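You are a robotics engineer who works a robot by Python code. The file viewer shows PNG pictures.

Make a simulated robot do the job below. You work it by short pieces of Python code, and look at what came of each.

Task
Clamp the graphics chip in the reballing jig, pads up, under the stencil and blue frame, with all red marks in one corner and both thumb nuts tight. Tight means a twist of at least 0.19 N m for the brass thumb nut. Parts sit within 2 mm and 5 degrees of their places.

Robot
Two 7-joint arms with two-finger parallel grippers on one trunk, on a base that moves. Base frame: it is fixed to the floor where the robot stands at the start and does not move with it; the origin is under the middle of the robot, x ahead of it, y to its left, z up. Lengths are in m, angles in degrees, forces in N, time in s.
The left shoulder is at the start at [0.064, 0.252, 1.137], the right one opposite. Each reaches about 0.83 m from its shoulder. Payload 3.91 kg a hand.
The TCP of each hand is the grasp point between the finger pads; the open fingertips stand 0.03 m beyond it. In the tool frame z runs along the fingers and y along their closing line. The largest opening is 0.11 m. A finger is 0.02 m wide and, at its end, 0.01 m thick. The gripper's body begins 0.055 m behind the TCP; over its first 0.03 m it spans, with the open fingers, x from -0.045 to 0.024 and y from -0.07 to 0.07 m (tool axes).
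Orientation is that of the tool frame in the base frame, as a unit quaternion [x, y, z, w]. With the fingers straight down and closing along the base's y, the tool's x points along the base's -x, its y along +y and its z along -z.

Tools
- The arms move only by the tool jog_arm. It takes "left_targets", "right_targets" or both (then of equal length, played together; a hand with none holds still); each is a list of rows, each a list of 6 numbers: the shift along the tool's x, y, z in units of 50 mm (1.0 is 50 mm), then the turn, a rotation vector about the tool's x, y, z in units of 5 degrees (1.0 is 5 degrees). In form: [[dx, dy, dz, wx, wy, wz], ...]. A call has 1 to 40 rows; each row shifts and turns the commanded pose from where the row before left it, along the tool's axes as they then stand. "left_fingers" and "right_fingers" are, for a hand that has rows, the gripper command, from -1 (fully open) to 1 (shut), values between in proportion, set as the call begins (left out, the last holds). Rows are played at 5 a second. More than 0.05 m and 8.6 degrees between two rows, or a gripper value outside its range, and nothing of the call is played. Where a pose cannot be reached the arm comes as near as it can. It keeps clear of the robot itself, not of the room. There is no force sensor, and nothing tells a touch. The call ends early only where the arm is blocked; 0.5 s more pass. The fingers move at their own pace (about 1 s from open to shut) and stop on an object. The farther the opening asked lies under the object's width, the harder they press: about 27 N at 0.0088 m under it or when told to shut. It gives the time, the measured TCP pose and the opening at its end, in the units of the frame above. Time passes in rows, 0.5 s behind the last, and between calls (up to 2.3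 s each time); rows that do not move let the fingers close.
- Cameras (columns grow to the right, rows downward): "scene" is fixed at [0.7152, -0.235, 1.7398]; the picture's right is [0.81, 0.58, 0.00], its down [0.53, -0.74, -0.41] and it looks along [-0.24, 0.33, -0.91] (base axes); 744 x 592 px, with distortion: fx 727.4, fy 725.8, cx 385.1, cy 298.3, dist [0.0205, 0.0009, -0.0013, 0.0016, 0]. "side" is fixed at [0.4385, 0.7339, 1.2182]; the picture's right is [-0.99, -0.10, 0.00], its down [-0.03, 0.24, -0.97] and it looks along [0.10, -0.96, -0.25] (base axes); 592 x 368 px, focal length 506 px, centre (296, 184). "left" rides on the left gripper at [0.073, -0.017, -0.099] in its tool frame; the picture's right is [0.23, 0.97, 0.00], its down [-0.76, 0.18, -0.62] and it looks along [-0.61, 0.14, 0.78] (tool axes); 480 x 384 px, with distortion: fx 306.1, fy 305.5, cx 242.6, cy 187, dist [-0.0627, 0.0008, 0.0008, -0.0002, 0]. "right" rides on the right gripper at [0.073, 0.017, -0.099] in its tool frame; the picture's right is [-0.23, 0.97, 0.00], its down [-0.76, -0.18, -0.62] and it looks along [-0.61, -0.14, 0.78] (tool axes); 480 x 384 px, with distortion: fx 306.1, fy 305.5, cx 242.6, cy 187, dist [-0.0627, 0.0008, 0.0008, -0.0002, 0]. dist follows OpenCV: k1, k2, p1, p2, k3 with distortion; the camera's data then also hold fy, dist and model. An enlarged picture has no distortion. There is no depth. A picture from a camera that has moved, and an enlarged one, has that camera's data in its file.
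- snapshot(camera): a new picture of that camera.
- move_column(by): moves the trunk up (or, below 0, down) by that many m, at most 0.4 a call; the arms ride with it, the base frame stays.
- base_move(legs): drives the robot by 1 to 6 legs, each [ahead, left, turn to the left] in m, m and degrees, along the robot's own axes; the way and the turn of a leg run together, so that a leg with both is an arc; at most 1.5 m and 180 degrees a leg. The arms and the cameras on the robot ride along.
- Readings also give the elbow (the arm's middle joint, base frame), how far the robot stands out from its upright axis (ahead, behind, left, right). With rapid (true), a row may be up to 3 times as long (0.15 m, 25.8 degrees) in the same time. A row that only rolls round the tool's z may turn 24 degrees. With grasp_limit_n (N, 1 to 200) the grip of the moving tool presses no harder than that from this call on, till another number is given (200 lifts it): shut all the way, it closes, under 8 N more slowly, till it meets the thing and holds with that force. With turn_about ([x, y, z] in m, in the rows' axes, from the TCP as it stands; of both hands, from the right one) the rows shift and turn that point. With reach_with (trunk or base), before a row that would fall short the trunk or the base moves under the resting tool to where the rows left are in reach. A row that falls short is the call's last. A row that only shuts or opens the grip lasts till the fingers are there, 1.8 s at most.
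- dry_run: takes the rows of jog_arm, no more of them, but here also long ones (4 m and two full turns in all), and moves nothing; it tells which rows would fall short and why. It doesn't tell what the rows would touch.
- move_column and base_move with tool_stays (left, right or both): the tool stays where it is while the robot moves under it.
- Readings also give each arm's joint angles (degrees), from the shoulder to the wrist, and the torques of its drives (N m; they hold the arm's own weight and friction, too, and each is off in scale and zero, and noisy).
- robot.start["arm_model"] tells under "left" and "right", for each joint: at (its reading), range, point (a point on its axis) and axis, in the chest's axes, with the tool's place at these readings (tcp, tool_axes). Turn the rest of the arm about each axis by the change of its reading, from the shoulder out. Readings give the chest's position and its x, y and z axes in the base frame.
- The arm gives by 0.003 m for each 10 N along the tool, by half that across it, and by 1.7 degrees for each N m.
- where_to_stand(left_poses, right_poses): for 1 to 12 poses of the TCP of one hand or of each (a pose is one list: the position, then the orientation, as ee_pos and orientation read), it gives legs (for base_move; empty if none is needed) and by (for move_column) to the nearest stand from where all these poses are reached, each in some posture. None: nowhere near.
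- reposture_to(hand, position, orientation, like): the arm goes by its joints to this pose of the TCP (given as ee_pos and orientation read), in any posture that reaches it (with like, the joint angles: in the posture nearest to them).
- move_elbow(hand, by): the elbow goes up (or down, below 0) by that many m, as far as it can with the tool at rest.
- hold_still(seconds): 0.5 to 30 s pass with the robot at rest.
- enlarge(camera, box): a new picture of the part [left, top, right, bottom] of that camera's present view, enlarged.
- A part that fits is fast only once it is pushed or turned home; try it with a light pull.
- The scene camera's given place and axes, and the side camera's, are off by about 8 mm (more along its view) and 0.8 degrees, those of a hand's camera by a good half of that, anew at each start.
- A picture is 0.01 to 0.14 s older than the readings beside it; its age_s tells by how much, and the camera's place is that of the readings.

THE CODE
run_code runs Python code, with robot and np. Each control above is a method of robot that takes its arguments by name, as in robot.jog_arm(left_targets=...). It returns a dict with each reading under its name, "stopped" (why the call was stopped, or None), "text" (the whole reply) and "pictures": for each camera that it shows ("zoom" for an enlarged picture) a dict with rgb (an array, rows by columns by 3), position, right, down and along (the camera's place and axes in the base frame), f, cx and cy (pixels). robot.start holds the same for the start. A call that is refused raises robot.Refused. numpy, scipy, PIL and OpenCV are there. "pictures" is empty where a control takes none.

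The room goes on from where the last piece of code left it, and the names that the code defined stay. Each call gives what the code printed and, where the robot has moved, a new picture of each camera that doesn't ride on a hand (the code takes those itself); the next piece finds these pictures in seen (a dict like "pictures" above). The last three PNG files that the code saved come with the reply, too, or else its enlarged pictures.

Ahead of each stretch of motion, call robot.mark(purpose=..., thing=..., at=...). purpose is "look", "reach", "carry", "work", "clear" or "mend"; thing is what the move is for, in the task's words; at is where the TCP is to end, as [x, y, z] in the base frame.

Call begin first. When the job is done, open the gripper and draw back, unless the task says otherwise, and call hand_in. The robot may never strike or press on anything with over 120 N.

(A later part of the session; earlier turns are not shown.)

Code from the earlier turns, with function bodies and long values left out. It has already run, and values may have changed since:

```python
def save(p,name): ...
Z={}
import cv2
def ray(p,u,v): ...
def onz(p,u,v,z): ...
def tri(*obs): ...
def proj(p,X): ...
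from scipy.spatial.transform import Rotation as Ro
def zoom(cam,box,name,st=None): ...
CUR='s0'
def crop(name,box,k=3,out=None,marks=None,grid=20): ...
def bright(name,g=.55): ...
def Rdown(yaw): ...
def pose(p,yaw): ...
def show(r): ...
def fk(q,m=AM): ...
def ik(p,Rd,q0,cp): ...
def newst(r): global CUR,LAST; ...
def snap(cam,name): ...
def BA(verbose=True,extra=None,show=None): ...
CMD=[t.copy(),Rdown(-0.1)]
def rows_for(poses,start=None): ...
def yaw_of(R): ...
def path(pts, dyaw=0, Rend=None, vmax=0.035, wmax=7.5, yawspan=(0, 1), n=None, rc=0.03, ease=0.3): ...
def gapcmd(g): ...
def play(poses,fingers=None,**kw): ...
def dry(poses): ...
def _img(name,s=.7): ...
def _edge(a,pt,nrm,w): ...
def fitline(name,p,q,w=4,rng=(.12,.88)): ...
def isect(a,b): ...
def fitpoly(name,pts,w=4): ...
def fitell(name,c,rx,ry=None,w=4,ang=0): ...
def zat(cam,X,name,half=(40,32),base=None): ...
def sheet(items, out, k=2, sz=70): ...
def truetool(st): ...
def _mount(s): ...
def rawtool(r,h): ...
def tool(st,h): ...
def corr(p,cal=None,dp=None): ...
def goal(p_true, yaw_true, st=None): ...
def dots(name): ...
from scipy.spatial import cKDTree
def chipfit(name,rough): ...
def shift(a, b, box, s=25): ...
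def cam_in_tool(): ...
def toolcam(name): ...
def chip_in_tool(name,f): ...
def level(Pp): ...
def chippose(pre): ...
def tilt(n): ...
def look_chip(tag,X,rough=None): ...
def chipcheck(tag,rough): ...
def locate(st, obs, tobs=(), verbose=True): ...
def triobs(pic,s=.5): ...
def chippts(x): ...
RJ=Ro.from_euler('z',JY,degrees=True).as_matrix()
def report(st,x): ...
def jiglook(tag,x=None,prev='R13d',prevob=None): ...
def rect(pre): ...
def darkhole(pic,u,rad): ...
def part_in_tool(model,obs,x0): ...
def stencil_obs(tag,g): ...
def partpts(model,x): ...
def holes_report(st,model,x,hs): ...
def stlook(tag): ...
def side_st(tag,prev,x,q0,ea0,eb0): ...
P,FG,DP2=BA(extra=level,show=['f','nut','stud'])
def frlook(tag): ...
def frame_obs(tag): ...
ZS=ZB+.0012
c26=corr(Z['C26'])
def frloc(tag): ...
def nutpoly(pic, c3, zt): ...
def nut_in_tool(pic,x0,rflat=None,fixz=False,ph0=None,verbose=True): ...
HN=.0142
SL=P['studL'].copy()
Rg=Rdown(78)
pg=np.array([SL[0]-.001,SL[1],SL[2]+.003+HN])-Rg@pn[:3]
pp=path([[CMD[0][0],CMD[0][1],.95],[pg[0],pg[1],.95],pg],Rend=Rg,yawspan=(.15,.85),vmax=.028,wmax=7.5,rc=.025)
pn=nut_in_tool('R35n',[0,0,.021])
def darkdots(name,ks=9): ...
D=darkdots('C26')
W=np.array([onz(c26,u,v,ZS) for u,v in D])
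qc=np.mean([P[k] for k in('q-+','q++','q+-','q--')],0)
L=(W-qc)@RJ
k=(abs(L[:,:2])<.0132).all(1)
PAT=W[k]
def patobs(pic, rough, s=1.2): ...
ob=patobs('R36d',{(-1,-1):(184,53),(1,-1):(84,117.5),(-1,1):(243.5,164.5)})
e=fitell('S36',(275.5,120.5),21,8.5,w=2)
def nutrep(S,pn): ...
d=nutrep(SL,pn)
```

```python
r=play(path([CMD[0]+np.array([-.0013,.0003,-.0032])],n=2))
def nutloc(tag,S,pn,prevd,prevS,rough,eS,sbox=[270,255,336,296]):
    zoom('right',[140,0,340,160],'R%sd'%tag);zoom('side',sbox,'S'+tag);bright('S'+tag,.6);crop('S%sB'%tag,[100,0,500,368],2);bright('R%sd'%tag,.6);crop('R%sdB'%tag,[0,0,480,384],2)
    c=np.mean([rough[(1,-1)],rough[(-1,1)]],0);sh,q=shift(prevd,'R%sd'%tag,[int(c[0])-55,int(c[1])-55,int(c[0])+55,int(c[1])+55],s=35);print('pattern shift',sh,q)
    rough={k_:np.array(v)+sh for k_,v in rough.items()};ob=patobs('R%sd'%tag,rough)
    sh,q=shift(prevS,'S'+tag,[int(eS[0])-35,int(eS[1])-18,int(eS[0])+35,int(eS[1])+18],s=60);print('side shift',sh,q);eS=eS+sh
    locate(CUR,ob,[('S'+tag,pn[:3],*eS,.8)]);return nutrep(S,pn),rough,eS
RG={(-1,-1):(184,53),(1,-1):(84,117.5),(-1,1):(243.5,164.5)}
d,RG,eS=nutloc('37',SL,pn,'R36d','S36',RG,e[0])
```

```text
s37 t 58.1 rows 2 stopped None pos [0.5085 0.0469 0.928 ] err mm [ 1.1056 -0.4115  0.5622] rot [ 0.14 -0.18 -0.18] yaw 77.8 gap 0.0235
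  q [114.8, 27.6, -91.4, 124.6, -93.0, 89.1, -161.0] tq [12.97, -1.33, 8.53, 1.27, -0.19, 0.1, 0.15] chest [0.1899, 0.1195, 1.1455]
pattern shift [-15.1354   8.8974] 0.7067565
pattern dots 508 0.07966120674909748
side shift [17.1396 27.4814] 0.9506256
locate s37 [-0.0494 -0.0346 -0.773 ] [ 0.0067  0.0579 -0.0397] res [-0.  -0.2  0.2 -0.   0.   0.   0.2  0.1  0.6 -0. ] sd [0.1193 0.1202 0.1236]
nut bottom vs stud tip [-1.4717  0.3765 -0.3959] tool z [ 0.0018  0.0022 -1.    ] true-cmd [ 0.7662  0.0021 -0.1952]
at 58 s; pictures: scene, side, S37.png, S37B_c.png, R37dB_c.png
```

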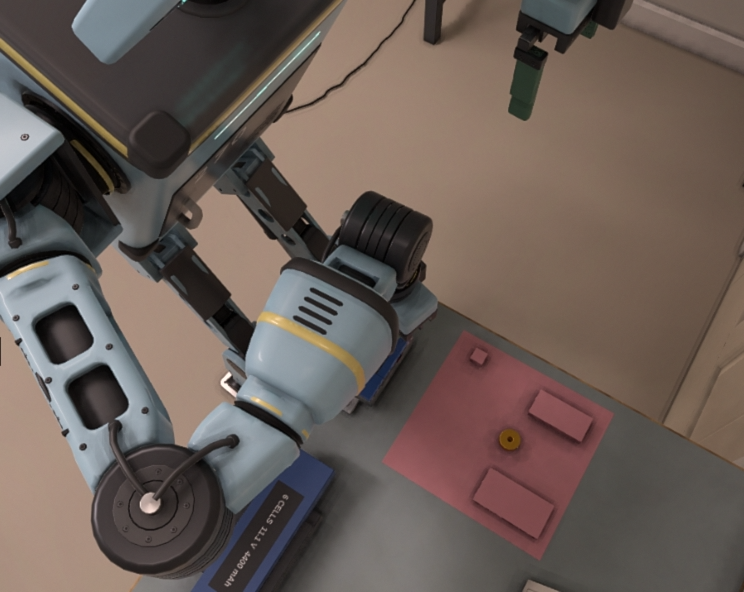

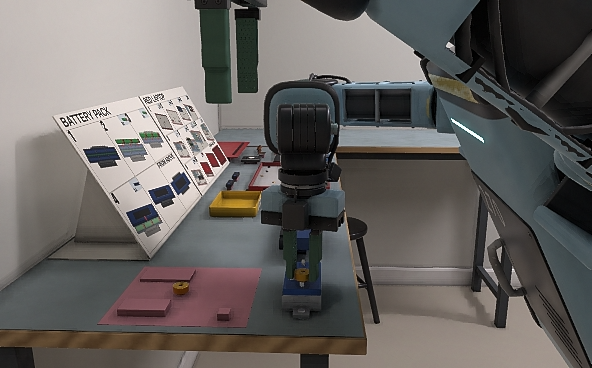

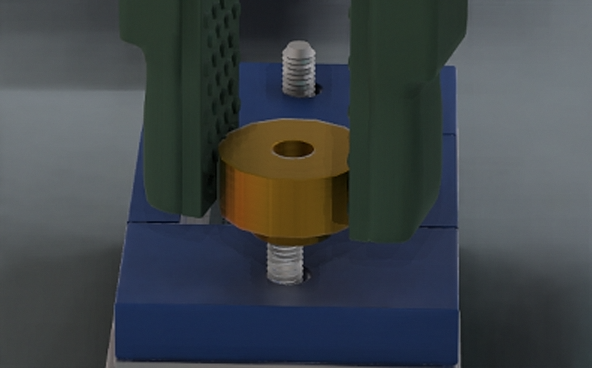

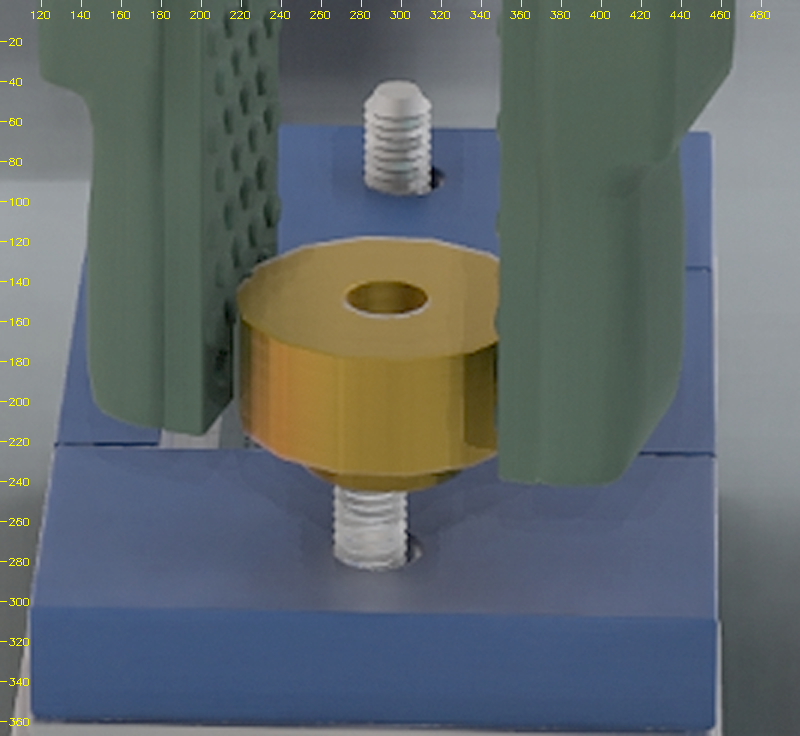

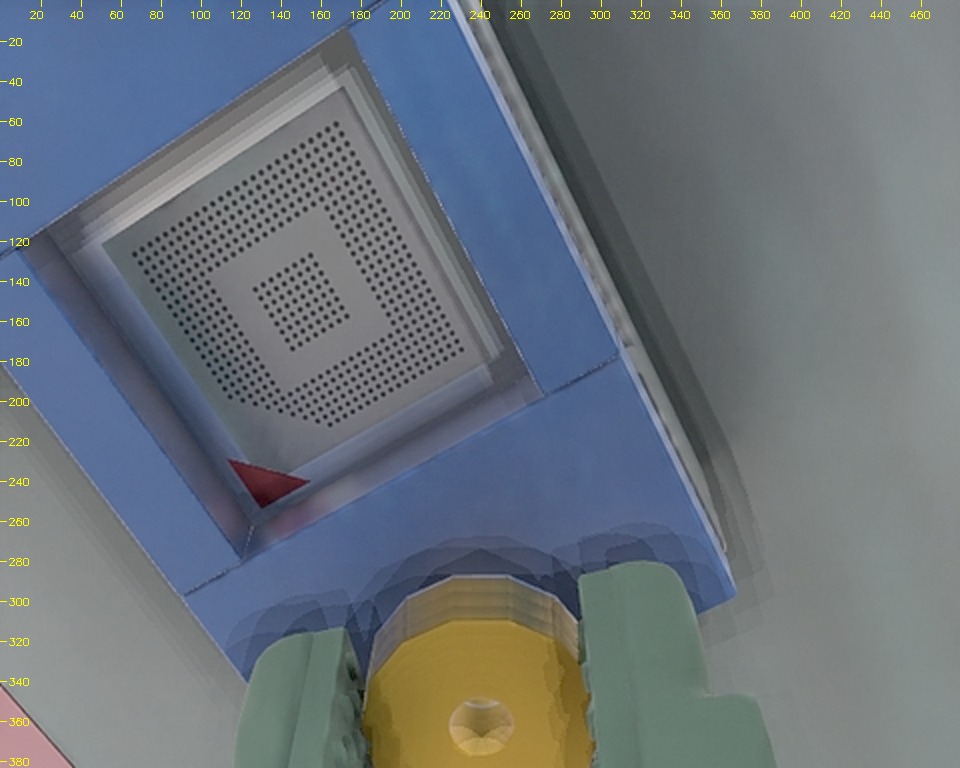

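```python
def hold(s=.5):
    r=robot.hold_still(seconds=s);newst(r);print(CUR,'t',r['t'],r['right_ee_pos'],r['right_joint angles'],r['right_joint torques'],r['right_finger_gap']);return r
r=hold(.5)
d,RG,eS=nutloc('38',SL,pn,'R37d','S37',RG,eS)
```

```text
s38 t 58.6 [0.5085, 0.0469, 0.9281] [114.8, 27.6, -91.4, 124.6, -93.0, 89.1, -161.0] [13.56, -1.5, 8.62, 1.02, -0.15, 0.16, 0.18] 0.0235
pattern shift [ 0.0465 -0.1178] 0.98818016
pattern dots 508 0.07964951145849535
side shift [-0.141 -0.578] 0.96837145
locate s38 [-0.0347 -0.0374 -0.775 ] [ 0.0081  0.0651 -0.0442] res [-0.  -0.3  0.2 -0.1  0.   0.   0.2  0.1  0.7  0. ] sd [0.1193 0.1204 0.1236]
nut bottom vs stud tip [-1.462   0.3769 -0.2971] tool z [ 0.0017  0.0022 -1.    ] true-cmd [ 0.7814  0.0003 -0.0964]
at 59 s; pictures: scene, side, S38.png, S38B_c.png, R38dB_c.png
```

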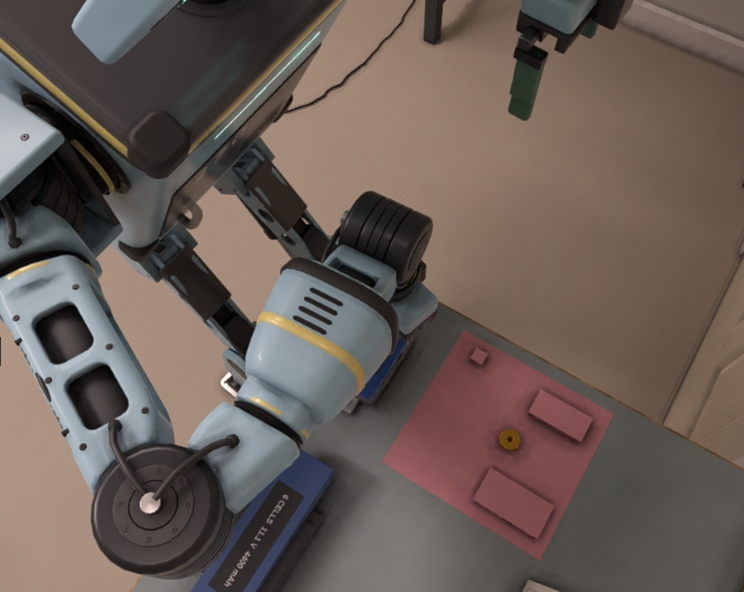

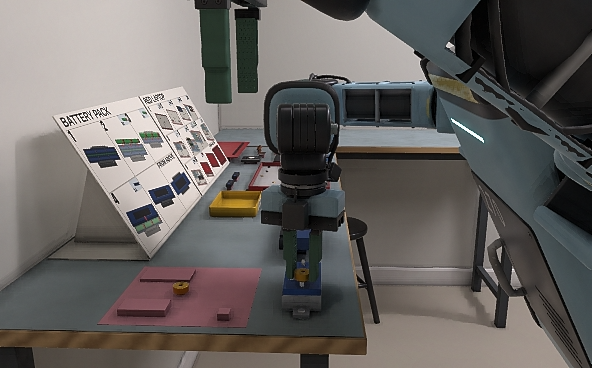

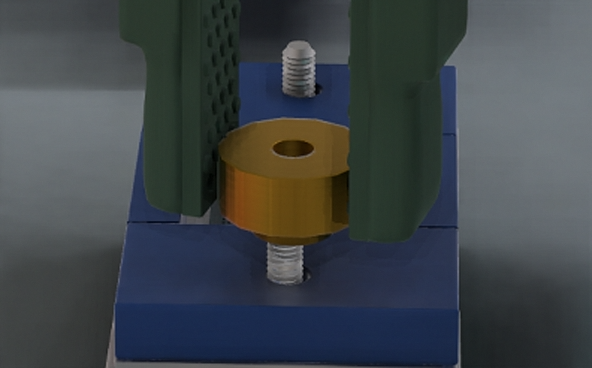

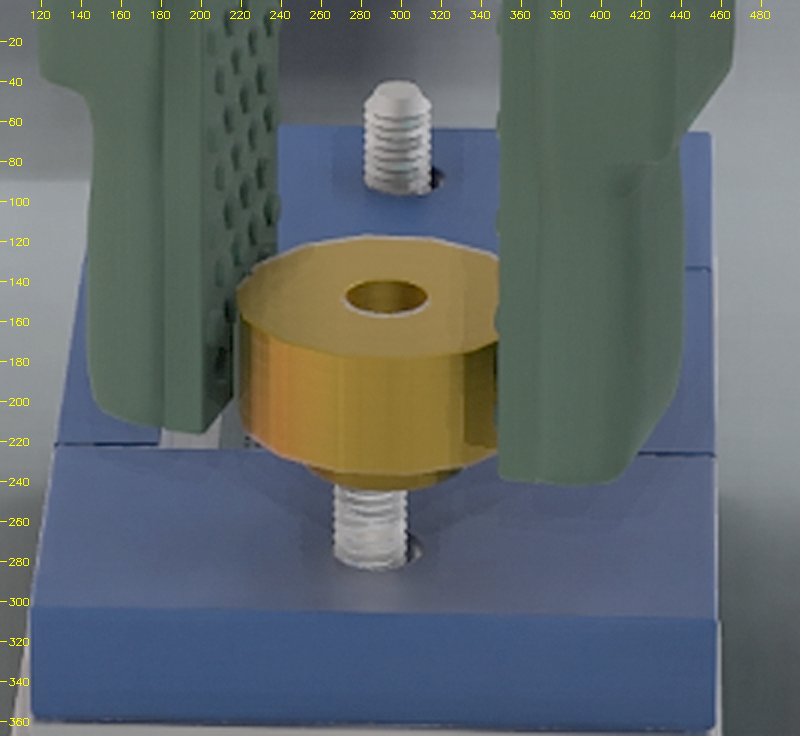

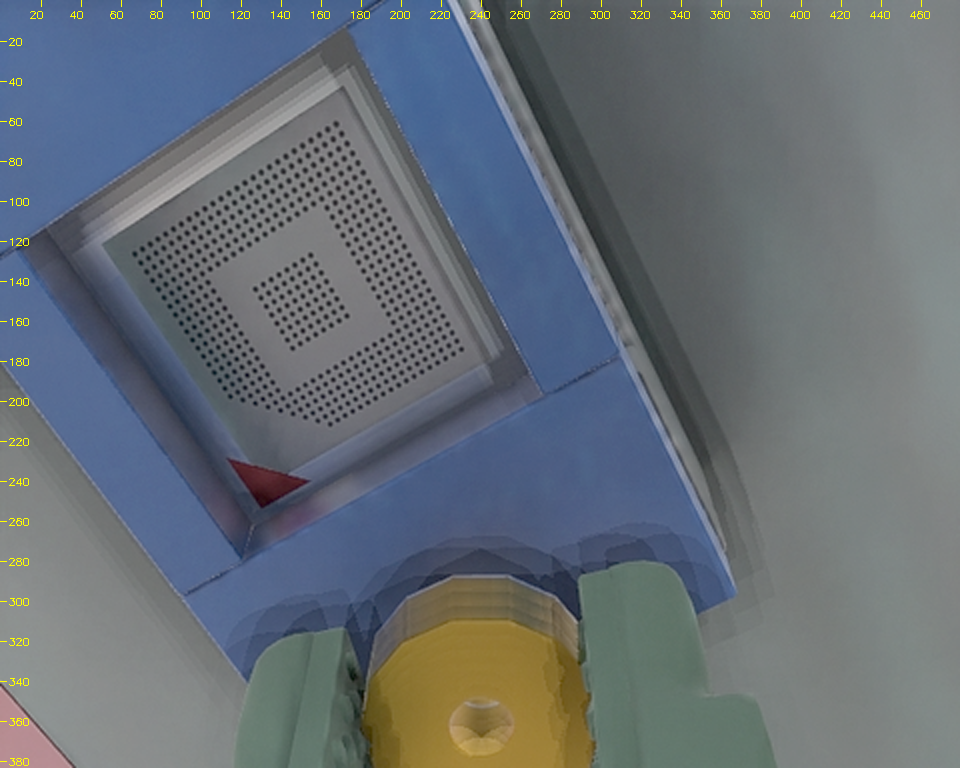

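```python
r=play([(CMD[0]+np.array([.0011,-.0003,.0001]),CMD[1])])
d,RG,eS=nutloc('39',SL,pn,'R38d','S38',RG,eS)
```

```text
s39 t 59.1 rows 1 stopped None pos [0.5104 0.0478 0.9277] err mm [1.9056 0.7885 0.1622] rot [ 0.14 -0.18 -0.18] yaw 77.8 gap 0.0235
  q [114.8, 27.7, -91.3, 124.3, -93.0, 89.1, -161.3] tq [12.74, -1.32, 8.68, 0.86, -0.1, 0.14, 0.14] chest [0.1899, 0.1195, 1.1455]
pattern shift [ 6.797  -2.1654] 0.93033224
pattern dots 508 0.07816509554781081
side shift [-9.052  -0.9634] 0.9830081
locate s39 [-0.1093 -0.5852 -0.4666] [ 0.0079  0.0751 -0.0883] res [ 0.1 -0.2  0.1  0.   0.1 -0.1  0.1  0.   0.7  0.1] sd [0.1192 0.1202 0.1236]
nut bottom vs stud tip [ 0.0379  0.1543 -0.3024] tool z [ 0.0017  0.0017 -1.    ] true-cmd [ 1.1803  0.0951 -0.2018]
at 59 s; pictures: scene, side, S39.png, S39B_c.png, R39dB_c.png
```

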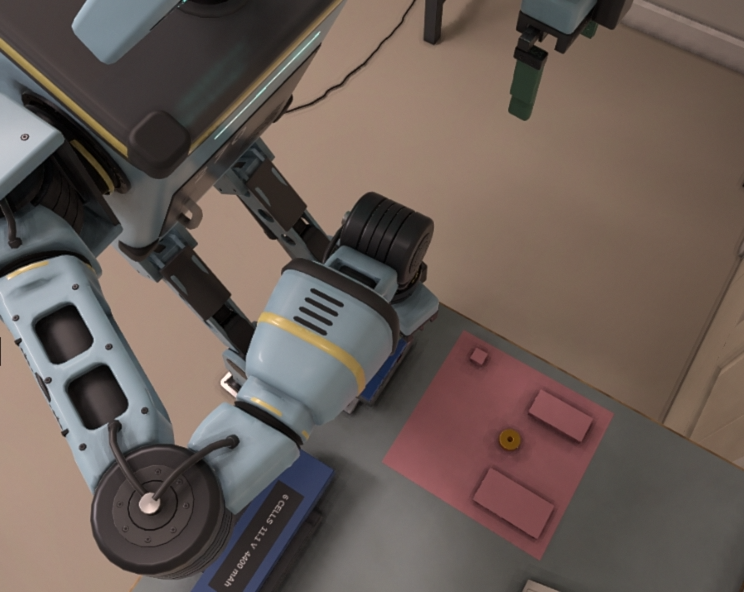

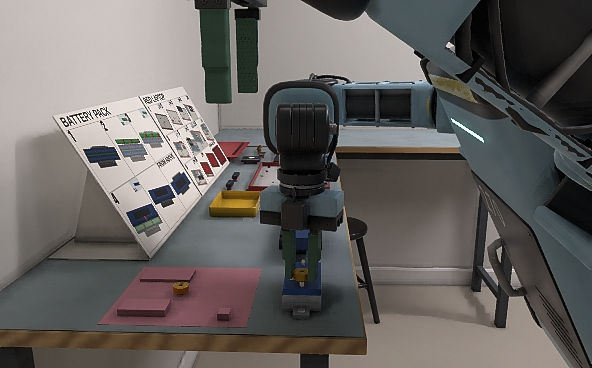

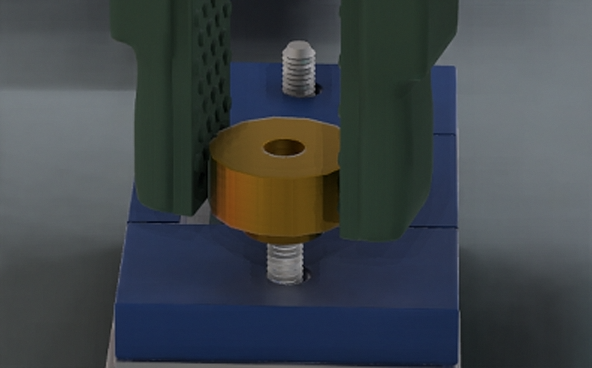

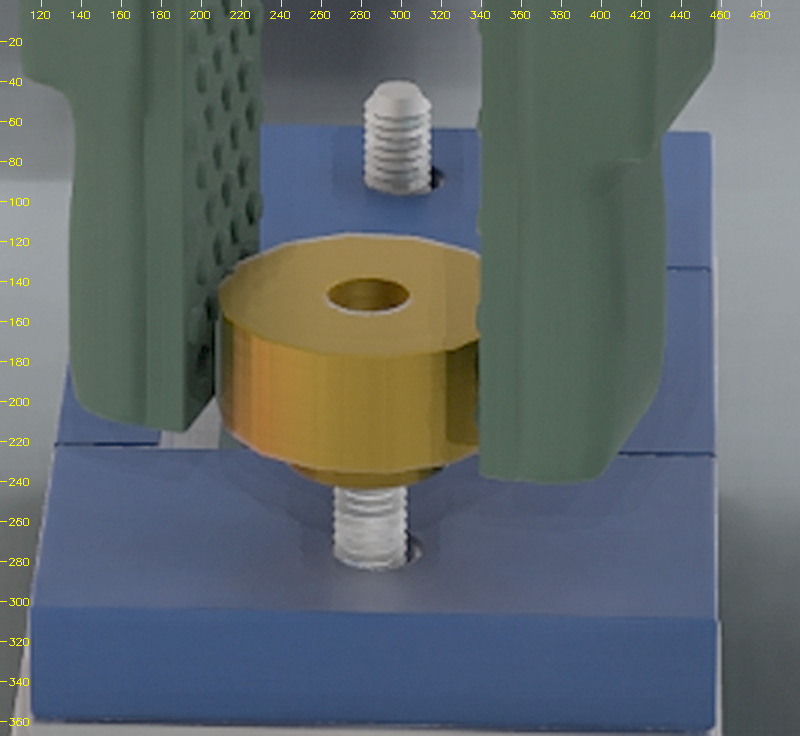

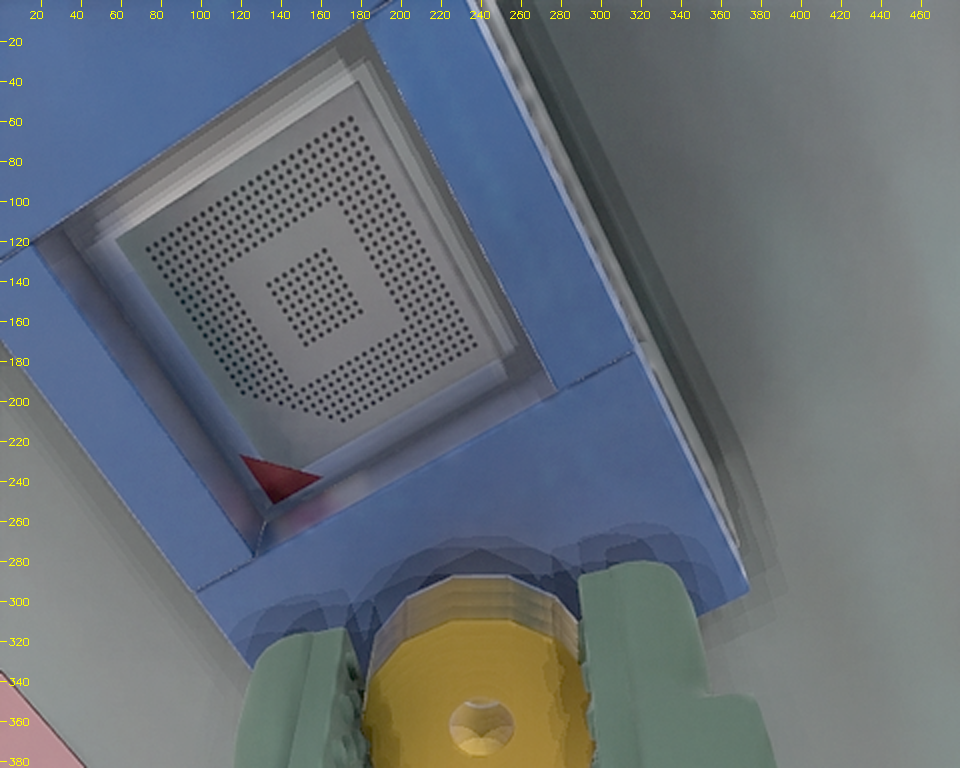

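```python
robot.mark(purpose="work",thing="first thumb nut",at=[float(SL[0]),float(SL[1]),0.918])
r=play(path([CMD[0]+np.array([0,0,-.003])],n=2))
d,RG,eS=nutloc('40',SL,pn,'R39d','S39',RG,eS)
```

```text
s40 t 60.0 rows 2 stopped None pos [0.51   0.0475 0.9251] err mm [1.5056 0.4885 0.5622] rot [ 0.06 -0.25 -0.18] yaw 77.8 gap 0.0236
  q [114.5, 27.6, -91.6, 124.3, -93.4, 88.9, -161.2] tq [12.78, -1.68, 8.57, 1.18, -0.09, 0.1, 0.17] chest [0.1899, 0.1195, 1.1455]
pattern shift [-1.0517  6.9477] 0.8202865
pattern dots 460 0.07636485662828116
side shift [ 2.5109 17.0824] 0.9757148
locate s40 [-0.1055 -0.8785 -0.2128] [-0.0258 -0.0069 -0.0291] res [ 0.  -0.4  0.2  0.3 -0.2 -0.2 -0.1  0.3 -0.  -0.2] sd [0.1165 0.1132 0.1226]
nut bottom vs stud tip [-0.209  -0.3071 -3.4579] tool z [ 0.0035  0.0007 -1.    ] true-cmd [ 0.8729 -0.3309 -0.3577]
at 60 s; pictures: scene, side, S40.png, S40B_c.png, R40dB_c.png
```

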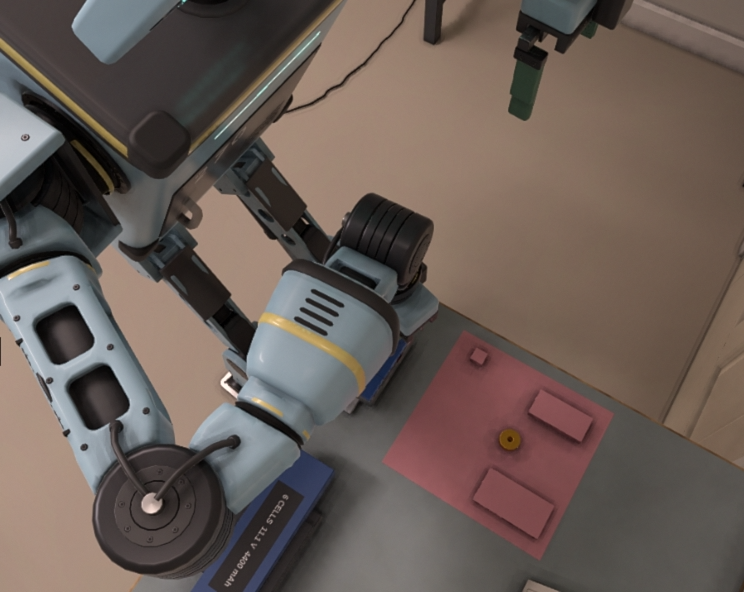

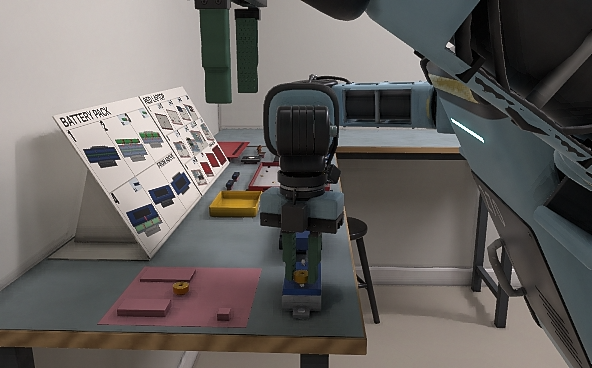

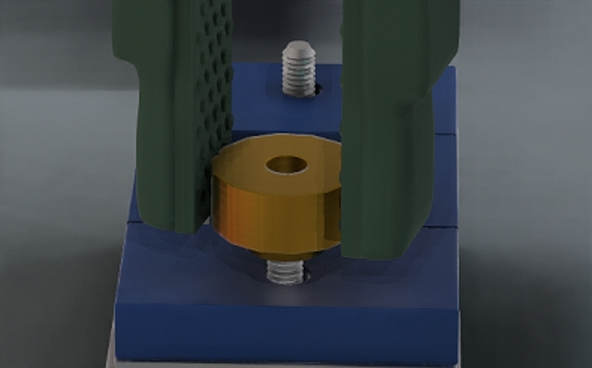

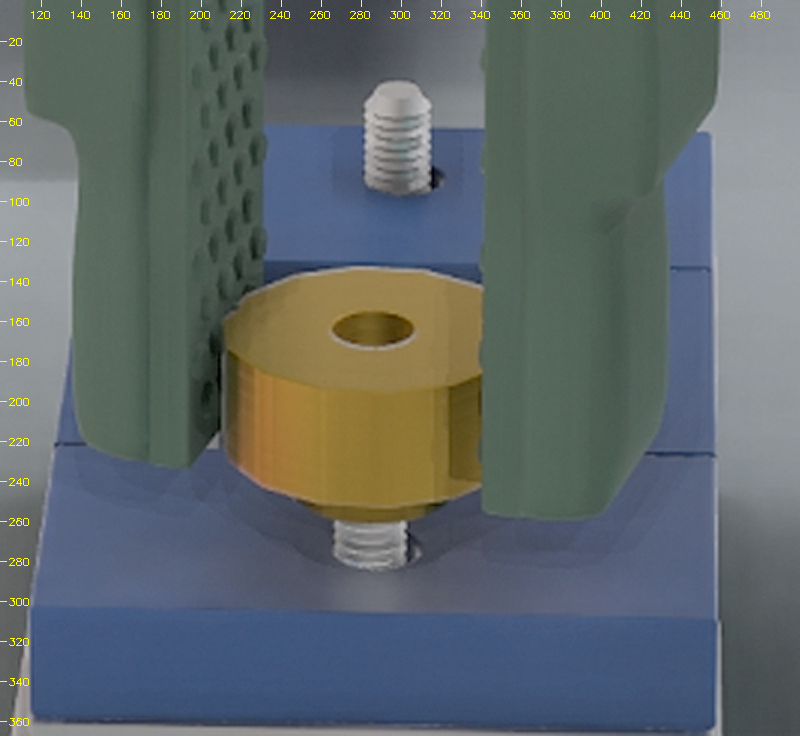

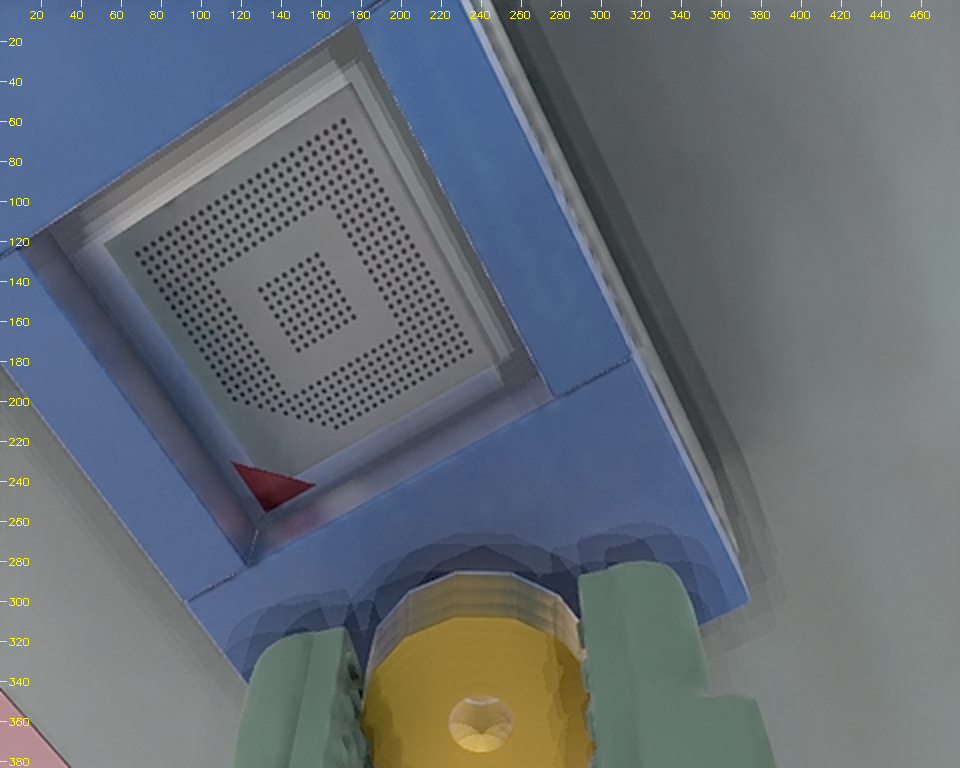

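```python
r=play(path([CMD[0]+np.array([0,0,-.0025])],n=2))
zoom('side',[270,255,336,296],'S41');bright('S41',.6);crop('S41B',[100,0,500,368],2);zoom('right',[190,108,290,188],'R41n')
def nutz(pic,S,guess):
    e=fitell(pic,guess,20.3,8.3,w=2.5);o,d=ray(corr(Z[pic]),*e[0]);X=o+d*(S[1]-o[1])/d[1]
    print(pic,'hole px',e[0],'x off %.2f'%((X[0]-S[0])*1e3),'nut bottom vs tip %.2f'%((X[2]-HN-S[2])*1e3),'above frame %.2f'%((X[2]-HN-ZF)*1e3));return e[0],X[2]
ZF=ZS+.0093
nutz('S39',SL,(284,147));e40,_=nutz('S40',SL,(286,164))
sh,q=shift('S40','S41',[251,146,321,182],s=40);e41,z41=nutz('S41',SL,e40+sh)
print(fitell('R41n',(241,205),34,29,w=4)[0])
```

```text
s41 t 60.4 rows 2 stopped None pos [0.509  0.0471 0.924 ] err mm [0.5056 0.0885 1.9622] rot [ 0.14 -0.18 -0.18] yaw 77.8 gap 0.0234
  q [114.3, 27.6, -91.7, 124.2, -93.7, 88.8, -161.3] tq [11.77, -2.34, 7.56, 1.12, -0.31, -0.02, 0.22] chest [0.19, 0.1194, 1.1455]
S39 hole px [283.8444 146.9321] x off 0.14 nut bottom vs tip -0.35 above frame 9.20
S40 hole px [286.2935 164.0061] x off -0.27 nut bottom vs tip -3.35 above frame 6.21
S41 hole px [284.7868 174.0603] x off -0.02 nut bottom vs tip -5.13 above frame 4.42
[239.4151 201.9973]
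at 60 s; pictures: scene, side, S41.png, S41B_c.png, R41n.png
```

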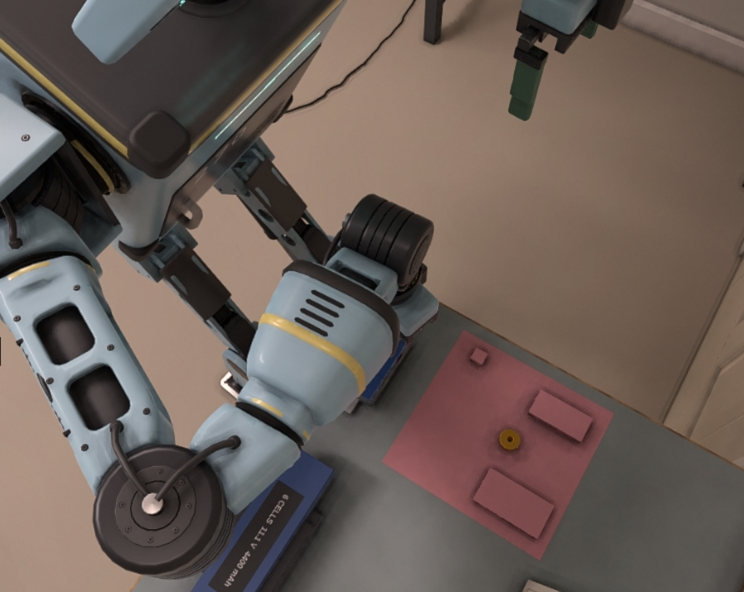

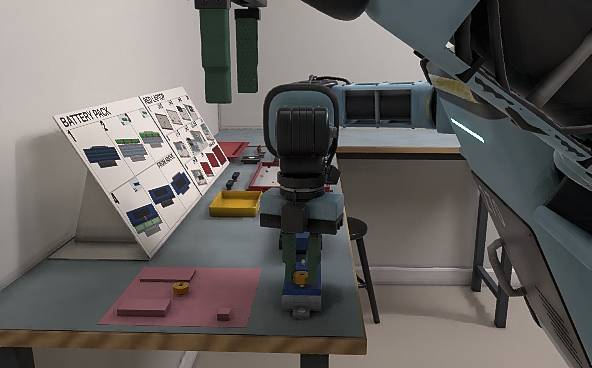

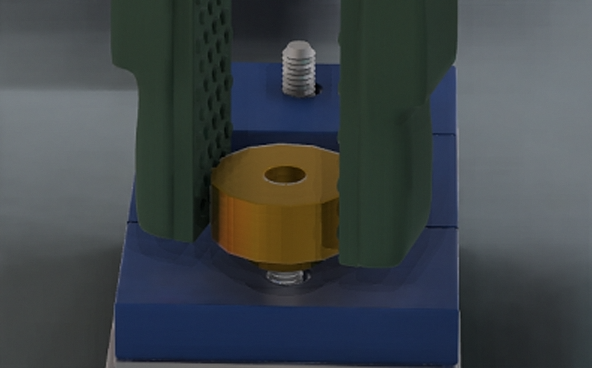

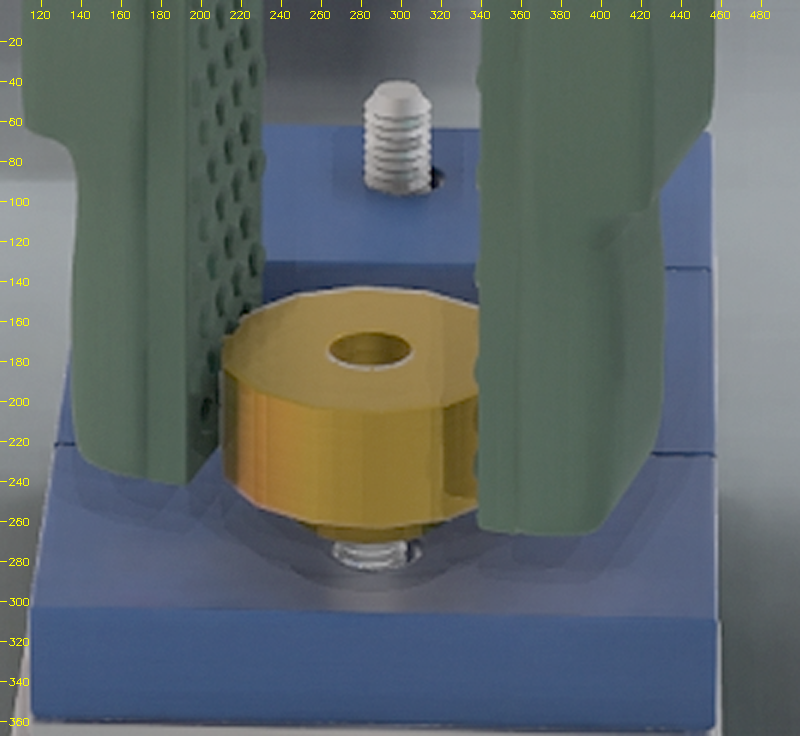

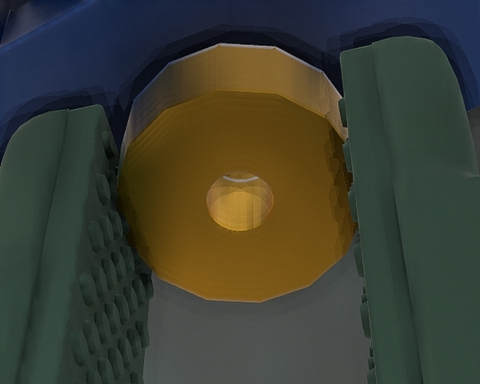

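```python
def roll(deg,step=24.,ease=True,dz=0):
    # clockwise (from above) for deg>0, pure roll rows
    n=int(np.ceil(abs(deg)/step))
    if ease and abs(deg)>30:
        while True:
            w=np.ones(n);w[0]=w[-1]=.55
            if abs(deg)/w.sum()<=step-.05: break
            n+=1
    else: w=np.ones(n)
    s=np.cumsum(w)/w.sum()
    return [(CMD[0]+np.array([0,0,dz*a]),CMD[1]@Ro.from_euler('z',deg*a,degrees=True).as_matrix()) for a in s]
pp=[(CMD[0]+[0,0,-.0006],CMD[1])];c0=[CMD[0].copy(),CMD[1].copy()];CMD[0]=pp[0][0].copy();pp+=roll(180,20);CMD[0]=c0[0]
r=play(pp)
zoom('side',[270,255,336,296],'S42');bright('S42',.6);crop('S42B',[100,0,500,368],2);zoom('right',[190,108,290,188],'R42n')
sh,q=shift('S41','S42',[250,156,320,192],s=30);print(sh,q);e42,z42=nutz('S42',SL,e41+sh)
```

```text
s42 t 63.0 rows 11 stopped None pos [0.509  0.0469 0.9226] err mm [ 0.5056 -0.1115  1.1622] rot [ 0.  -0.  -0.5] yaw -102.5 gap 0.0228
  q [109.0, 27.6, -86.8, 124.2, -96.0, 93.5, 18.5] tq [11.2, -2.88, 7.56, 2.78, 0.38, -0.12, 0.23] chest [0.1898, 0.1186, 1.1454]
[0.1443 2.9192] 0.9895996
S42 hole px [284.9124 176.9721] x off -0.04 nut bottom vs tip -5.65 above frame 3.91
at 63 s; pictures: scene, side, S42.png, S42B_c.png, R42n.png
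```

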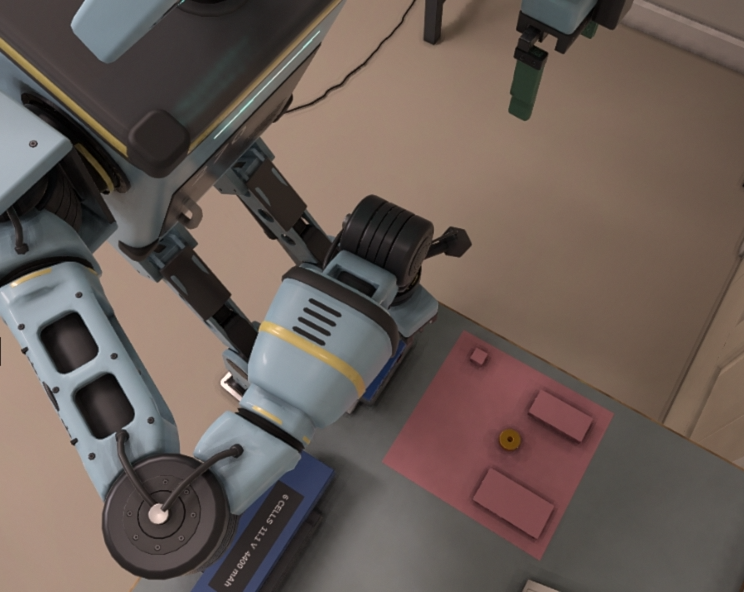

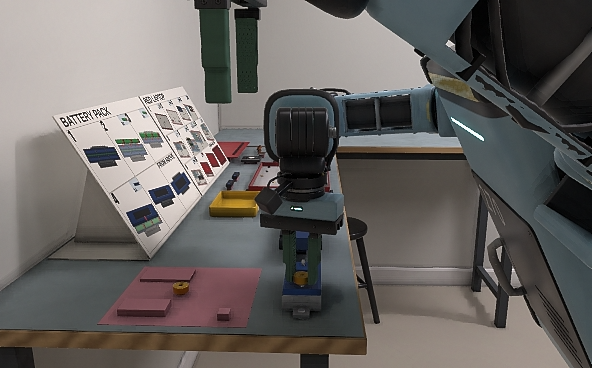

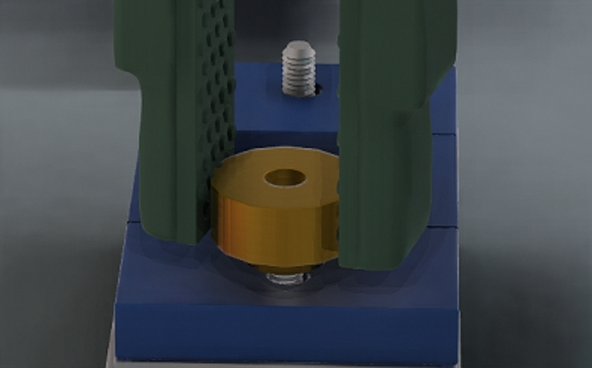

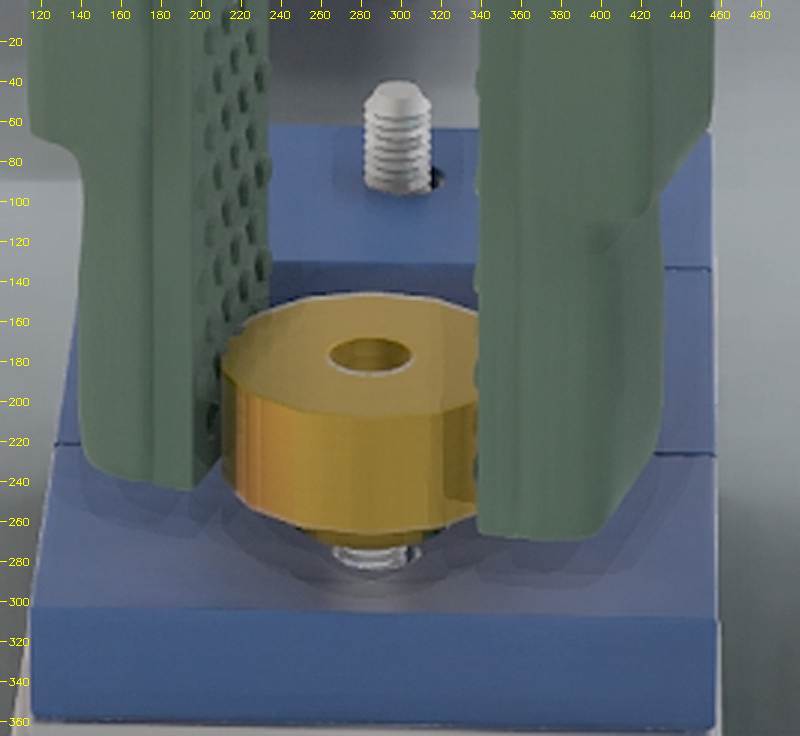

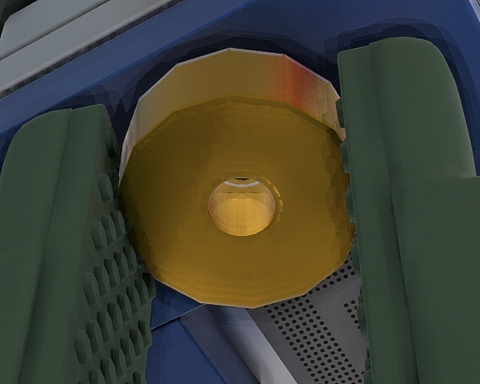

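```python
def j7(): return LAST['right_joint angles'][6]
def tq7(): return LAST['right_joint torques'][6]
NZ={}
def sidez(S,guess,sbox=[270,255,336,296],show=True):
    n='N'+CUR;zoom('side',sbox,n);bright(n,.6);crop(n+'B',[100,0,500,368],2,out='nut_side.png');return nutz(n,S,guess)
r=play(roll(166-j7(),22))
def regrip(dz,force,to=-165,gap=.033):
    play([(CMD[0],CMD[1])],gapcmd(gap))
    assert LAST['right_finger_gap']>gap-.003
    play(roll(to-j7()))
    pic='G'+CUR;zoom('right',[190,108,290,188],pic)
    return pic
pic=regrip(0,15);e,z=sidez(SL,e42+[0,2.3])
print(fitell(pic,(241,208),34,29,w=6))
```

```text
s43 t 65.0 rows 8 stopped None pos [0.509  0.0472 0.9222] err mm [0.5056 0.1885 0.7622] rot [-0.16 -0.03 -0.3 ] yaw 110.2 gap 0.0228
  q [103.5, 27.0, -81.5, 124.0, -98.4, 98.6, 165.2] tq [12.68, -2.22, 8.54, 1.64, -0.18, 0.25, 0.22] chest [0.1895, 0.1187, 1.1459]
s44 t 65.5 rows 1 stopped None pos [0.509  0.0472 0.9222] err mm [0.5056 0.1885 0.7622] rot [-0.16 -0.03 -0.3 ] yaw 110.2 gap 0.0326
  q [103.5, 27.0, -81.5, 124.0, -98.4, 98.6, 165.2] tq [13.14, -1.75, 8.27, 1.98, -0.17, 0.17, 0.13] chest [0.1894, 0.1187, 1.1459]
s45 t 68.9 rows 15 stopped None pos [0.5088 0.0469 0.9221] err mm [ 0.3056 -0.1115  0.6622] rot [ 0.1   0.24 -0.03] yaw 80.7 gap 0.0326
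  q [113.2, 27.8, -91.2, 124.1, -94.1, 89.2, -164.6] tq [13.5, -2.11, 8.57, 1.17, -0.14, 0.19, 0.23] chest [0.1894, 0.1187, 1.1459]
Ns45 hole px [284.7831 179.2621] x off -0.02 nut bottom vs tip -6.05 above frame 3.50
(array([238.3855, 209.4438]), 28.633573532104492, 33.708457946777344, 90.50765991210938)
at 69 s; pictures: scene, side, Gs45.png, Ns45.png, nut_side.png
```

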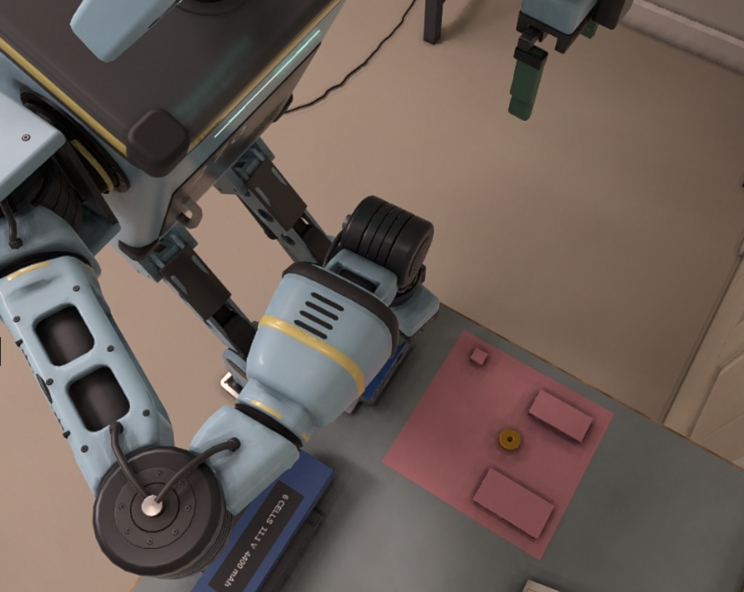

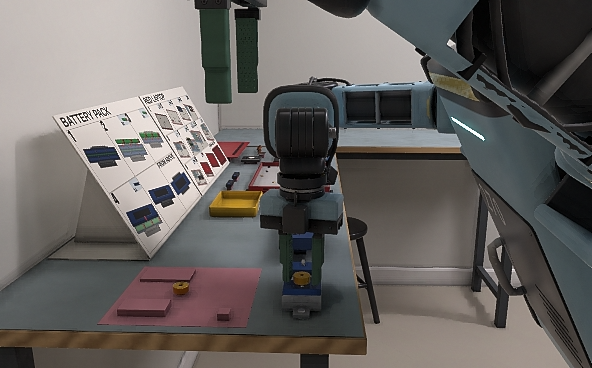

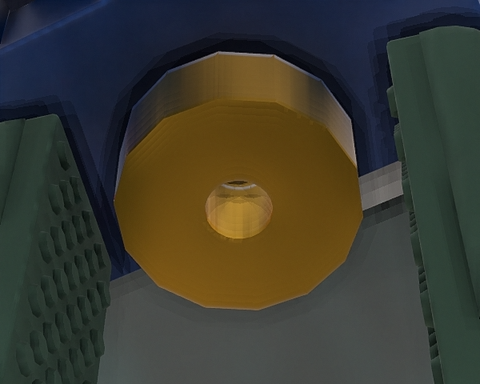

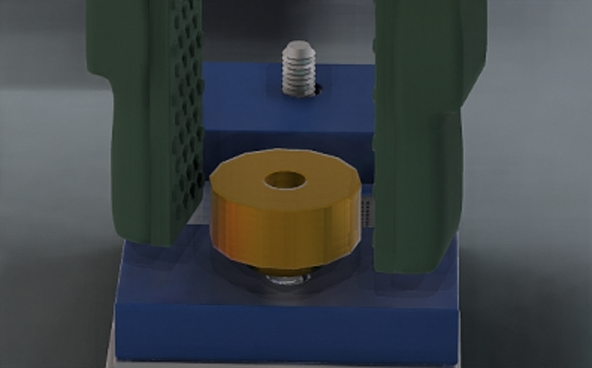

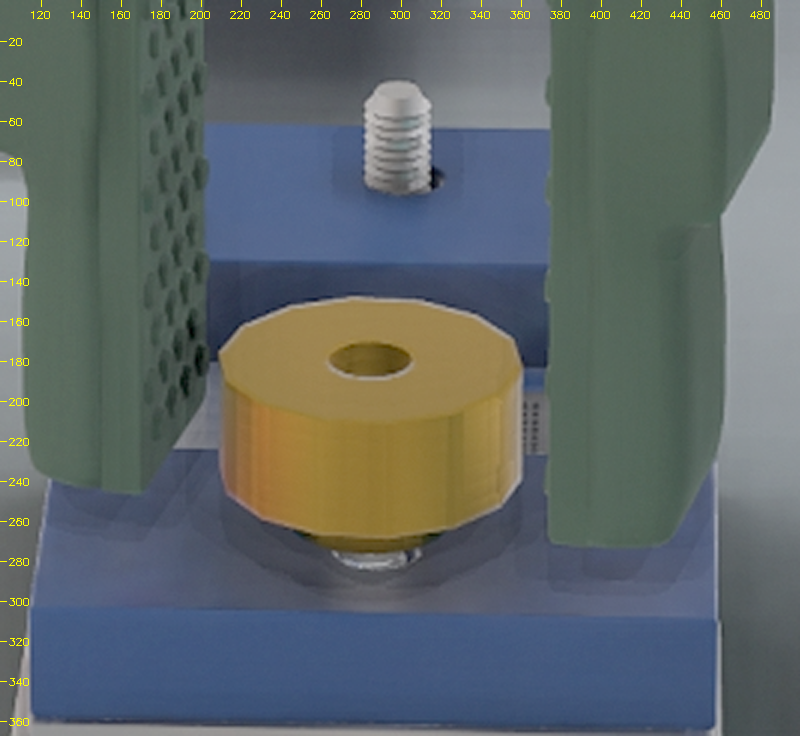

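```python
def stroke(deg,dz,step=23.9):
    n=int(np.ceil((deg-17)/step));A=np.cumsum([8.5]+[(deg-17)/n]*n+[8.5]);Zs=[dz/2]*(n+1)+[dz]
    return [(CMD[0]+np.array([0,0,z]),CMD[1]@Ro.from_euler('z',a,degrees=True).as_matrix()) for a,z in zip(A,Zs)]
def grip(force):
    play([(CMD[0],CMD[1])],1.0,grasp_limit_n=force);assert .02<LAST['right_finger_gap']<.026
for i in range(3):
    grip(15)
    deg=165.5-j7();r=play(stroke(deg,-deg/360*.001))
    if r['stopped'] or tq7()>.33: print('torque rose');break
    pic=regrip(0,15);e,z=sidez(SL,e+[0,5.1]);print(fitell(pic,(240,208),34,29,w=6)[0])
```

```text
s46 t 69.9 rows 1 stopped None pos [0.5091 0.0469 0.9222] err mm [ 0.6056 -0.1115  0.7622] rot [ 0.09  0.07 -0.03] yaw 80.7 gap 0.024
  q [113.2, 27.8, -91.2, 124.1, -94.1, 89.3, -164.6] tq [12.95, -1.69, 8.54, 1.07, -0.07, 0.13, 0.13] chest [0.1894, 0.1187, 1.1459]
s47 t 73.5 rows 16 stopped None pos [0.5102 0.046  0.9222] err mm [ 1.7056 -1.0115  1.6792] rot [-0.13 -0.19 -0.56] yaw 110.0 gap 0.0225
  q [104.2, 27.2, -82.1, 124.2, -98.3, 98.2, 165.4] tq [11.72, -5.08, 8.65, 2.74, 0.46, -0.99, 0.19] chest [0.19, 0.1181, 1.1451]
s48 t 74.2 rows 1 stopped None pos [0.5088 0.0462 0.9215] err mm [ 0.3056 -0.8115  0.9792] rot [ 0.16  0.03 -0.4 ] yaw 110.2 gap 0.0327
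  q [104.1, 27.2, -82.0, 124.3, -98.2, 98.0, 165.2] tq [13.44, -2.4, 8.21, 1.69, -0.19, 0.24, 0.21] chest [0.1897, 0.1185, 1.1451]
s49 t 77.5 rows 15 stopped None pos [0.5083 0.0481 0.9197] err mm [-0.1944  1.0885 -0.8208] rot [0.01 0.16 0.12] yaw 80.9 gap 0.0327
  q [113.5, 27.6, -91.9, 124.0, -94.1, 88.8, -164.6] tq [12.76, -2.3, 8.36, 1.09, -0.22, 0.14, 0.22] chest [0.1896, 0.1187, 1.1452]
Ns49 hole px [284.7431 184.2294] x off -0.01 nut bottom vs tip -6.93 above frame 2.62
[234.8398 213.5939]
s50 t 78.5 rows 1 stopped None pos [0.5088 0.0481 0.9196] err mm [ 0.3056  1.0885 -0.9208] rot [-0.06  0.25  0.03] yaw 80.8 gap 0.0241
  q [113.5, 27.5, -91.9, 123.9, -94.1, 88.9, -164.6] tq [12.96, -3.42, 8.52, 1.63, 0.21, -0.27, 0.23] chest [0.1898, 0.1186, 1.1452]
s51 t 82.1 rows 16 stopped None pos [0.5102 0.0458 0.919 ] err mm [ 1.7056 -1.2115 -0.6039] rot [-0.22 -0.12 -0.34] yaw 110.4 gap 0.0228
  q [103.3, 27.1, -81.7, 124.1, -98.9, 98.7, 164.9] tq [12.97, -4.12, 9.63, 2.84, 0.02, -0.58, 0.21] chest [0.1898, 0.1182, 1.1454]
s52 t 82.7 rows 1 stopped None pos [0.5092 0.0474 0.9199] err mm [0.7056 0.3885 0.2961] rot [ 0.13  0.19 -0.08] yaw 110.6 gap 0.0327
  q [103.2, 27.1, -81.5, 124.0, -98.7, 98.4, 164.5] tq [12.62, -2.06, 8.17, 1.74, -0.16, 0.11, 0.12] chest [0.1896, 0.1187, 1.1455]
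s53 t 86.0 rows 15 stopped None pos [0.5106 0.047  0.9204] err mm [ 2.1056 -0.0115  0.7961] rot [ 0.01  0.16 -0.02] yaw 80.2 gap 0.0327
  q [114.1, 27.5, -92.2, 123.9, -93.8, 88.4, -164.0] tq [13.22, -1.75, 8.41, 1.37, -0.11, 0.19, 0.18] chest [0.1888, 0.1194, 1.1447]
Ns53 hole px [284.6823 189.1019] x off -0.00 nut bottom vs tip -7.80 above frame 1.76
[240.6837 203.8183]
s54 t 86.9 rows 1 stopped None pos [0.5105 0.0471 0.9205] err mm [2.0056 0.0885 0.8961] rot [ 0.09  0.07 -0.18] yaw 80.0 gap 0.0244
  q [114.1, 27.5, -92.2, 123.9, -93.8, 88.4, -163.8] tq [13.04, -1.68, 8.52, 1.2, -0.15, 0.18, 0.26] chest [0.1888, 0.1194, 1.1447]
s55 t 90.6 rows 16 stopped None pos [0.5105 0.0458 0.9198] err mm [ 2.0056 -1.2115  1.1108] rot [-0.19 -0.28 -0.38] yaw 110.5 gap 0.0227
  q [103.4, 27.1, -81.9, 124.1, -99.1, 98.5, 164.8] tq [12.38, -3.94, 8.09, 3.04, 0.26, -0.67, 0.22] chest [0.1889, 0.1189, 1.146]
s56 t 91.5 rows 1 stopped None pos [0.5088 0.0464 0.9176] err mm [ 0.3056 -0.6115 -1.0892] rot [ 0.   -0.   -0.28] yaw 110.6 gap 0.0326
  q [103.2, 27.1, -81.8, 124.2, -98.9, 98.3, 164.7] tq [12.87, -2.2, 8.2, 1.95, -0.17, 0.19, 0.14] chest [0.1887, 0.1193, 1.146]
s57 t 95.0 rows 15 stopped None pos [0.5093 0.0461 0.9174] err mm [ 0.8056 -0.9115 -1.2892] rot [ 0.16 -0.01  0.07] yaw 80.7 gap 0.0326
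  q [115.0, 27.7, -92.8, 124.3, -93.7, 87.8, -164.1] tq [13.42, -2.01, 8.66, 1.18, -0.13, 0.2, 0.23] chest [0.1896, 0.1196, 1.1422]
Ns57 hole px [284.7456 194.0929] x off -0.02 nut bottom vs tip -8.68 above frame 0.88
[235.8777 213.5776]
at 95 s; pictures: scene, side, Gs57.png, Ns57.png, nut_side.png
```

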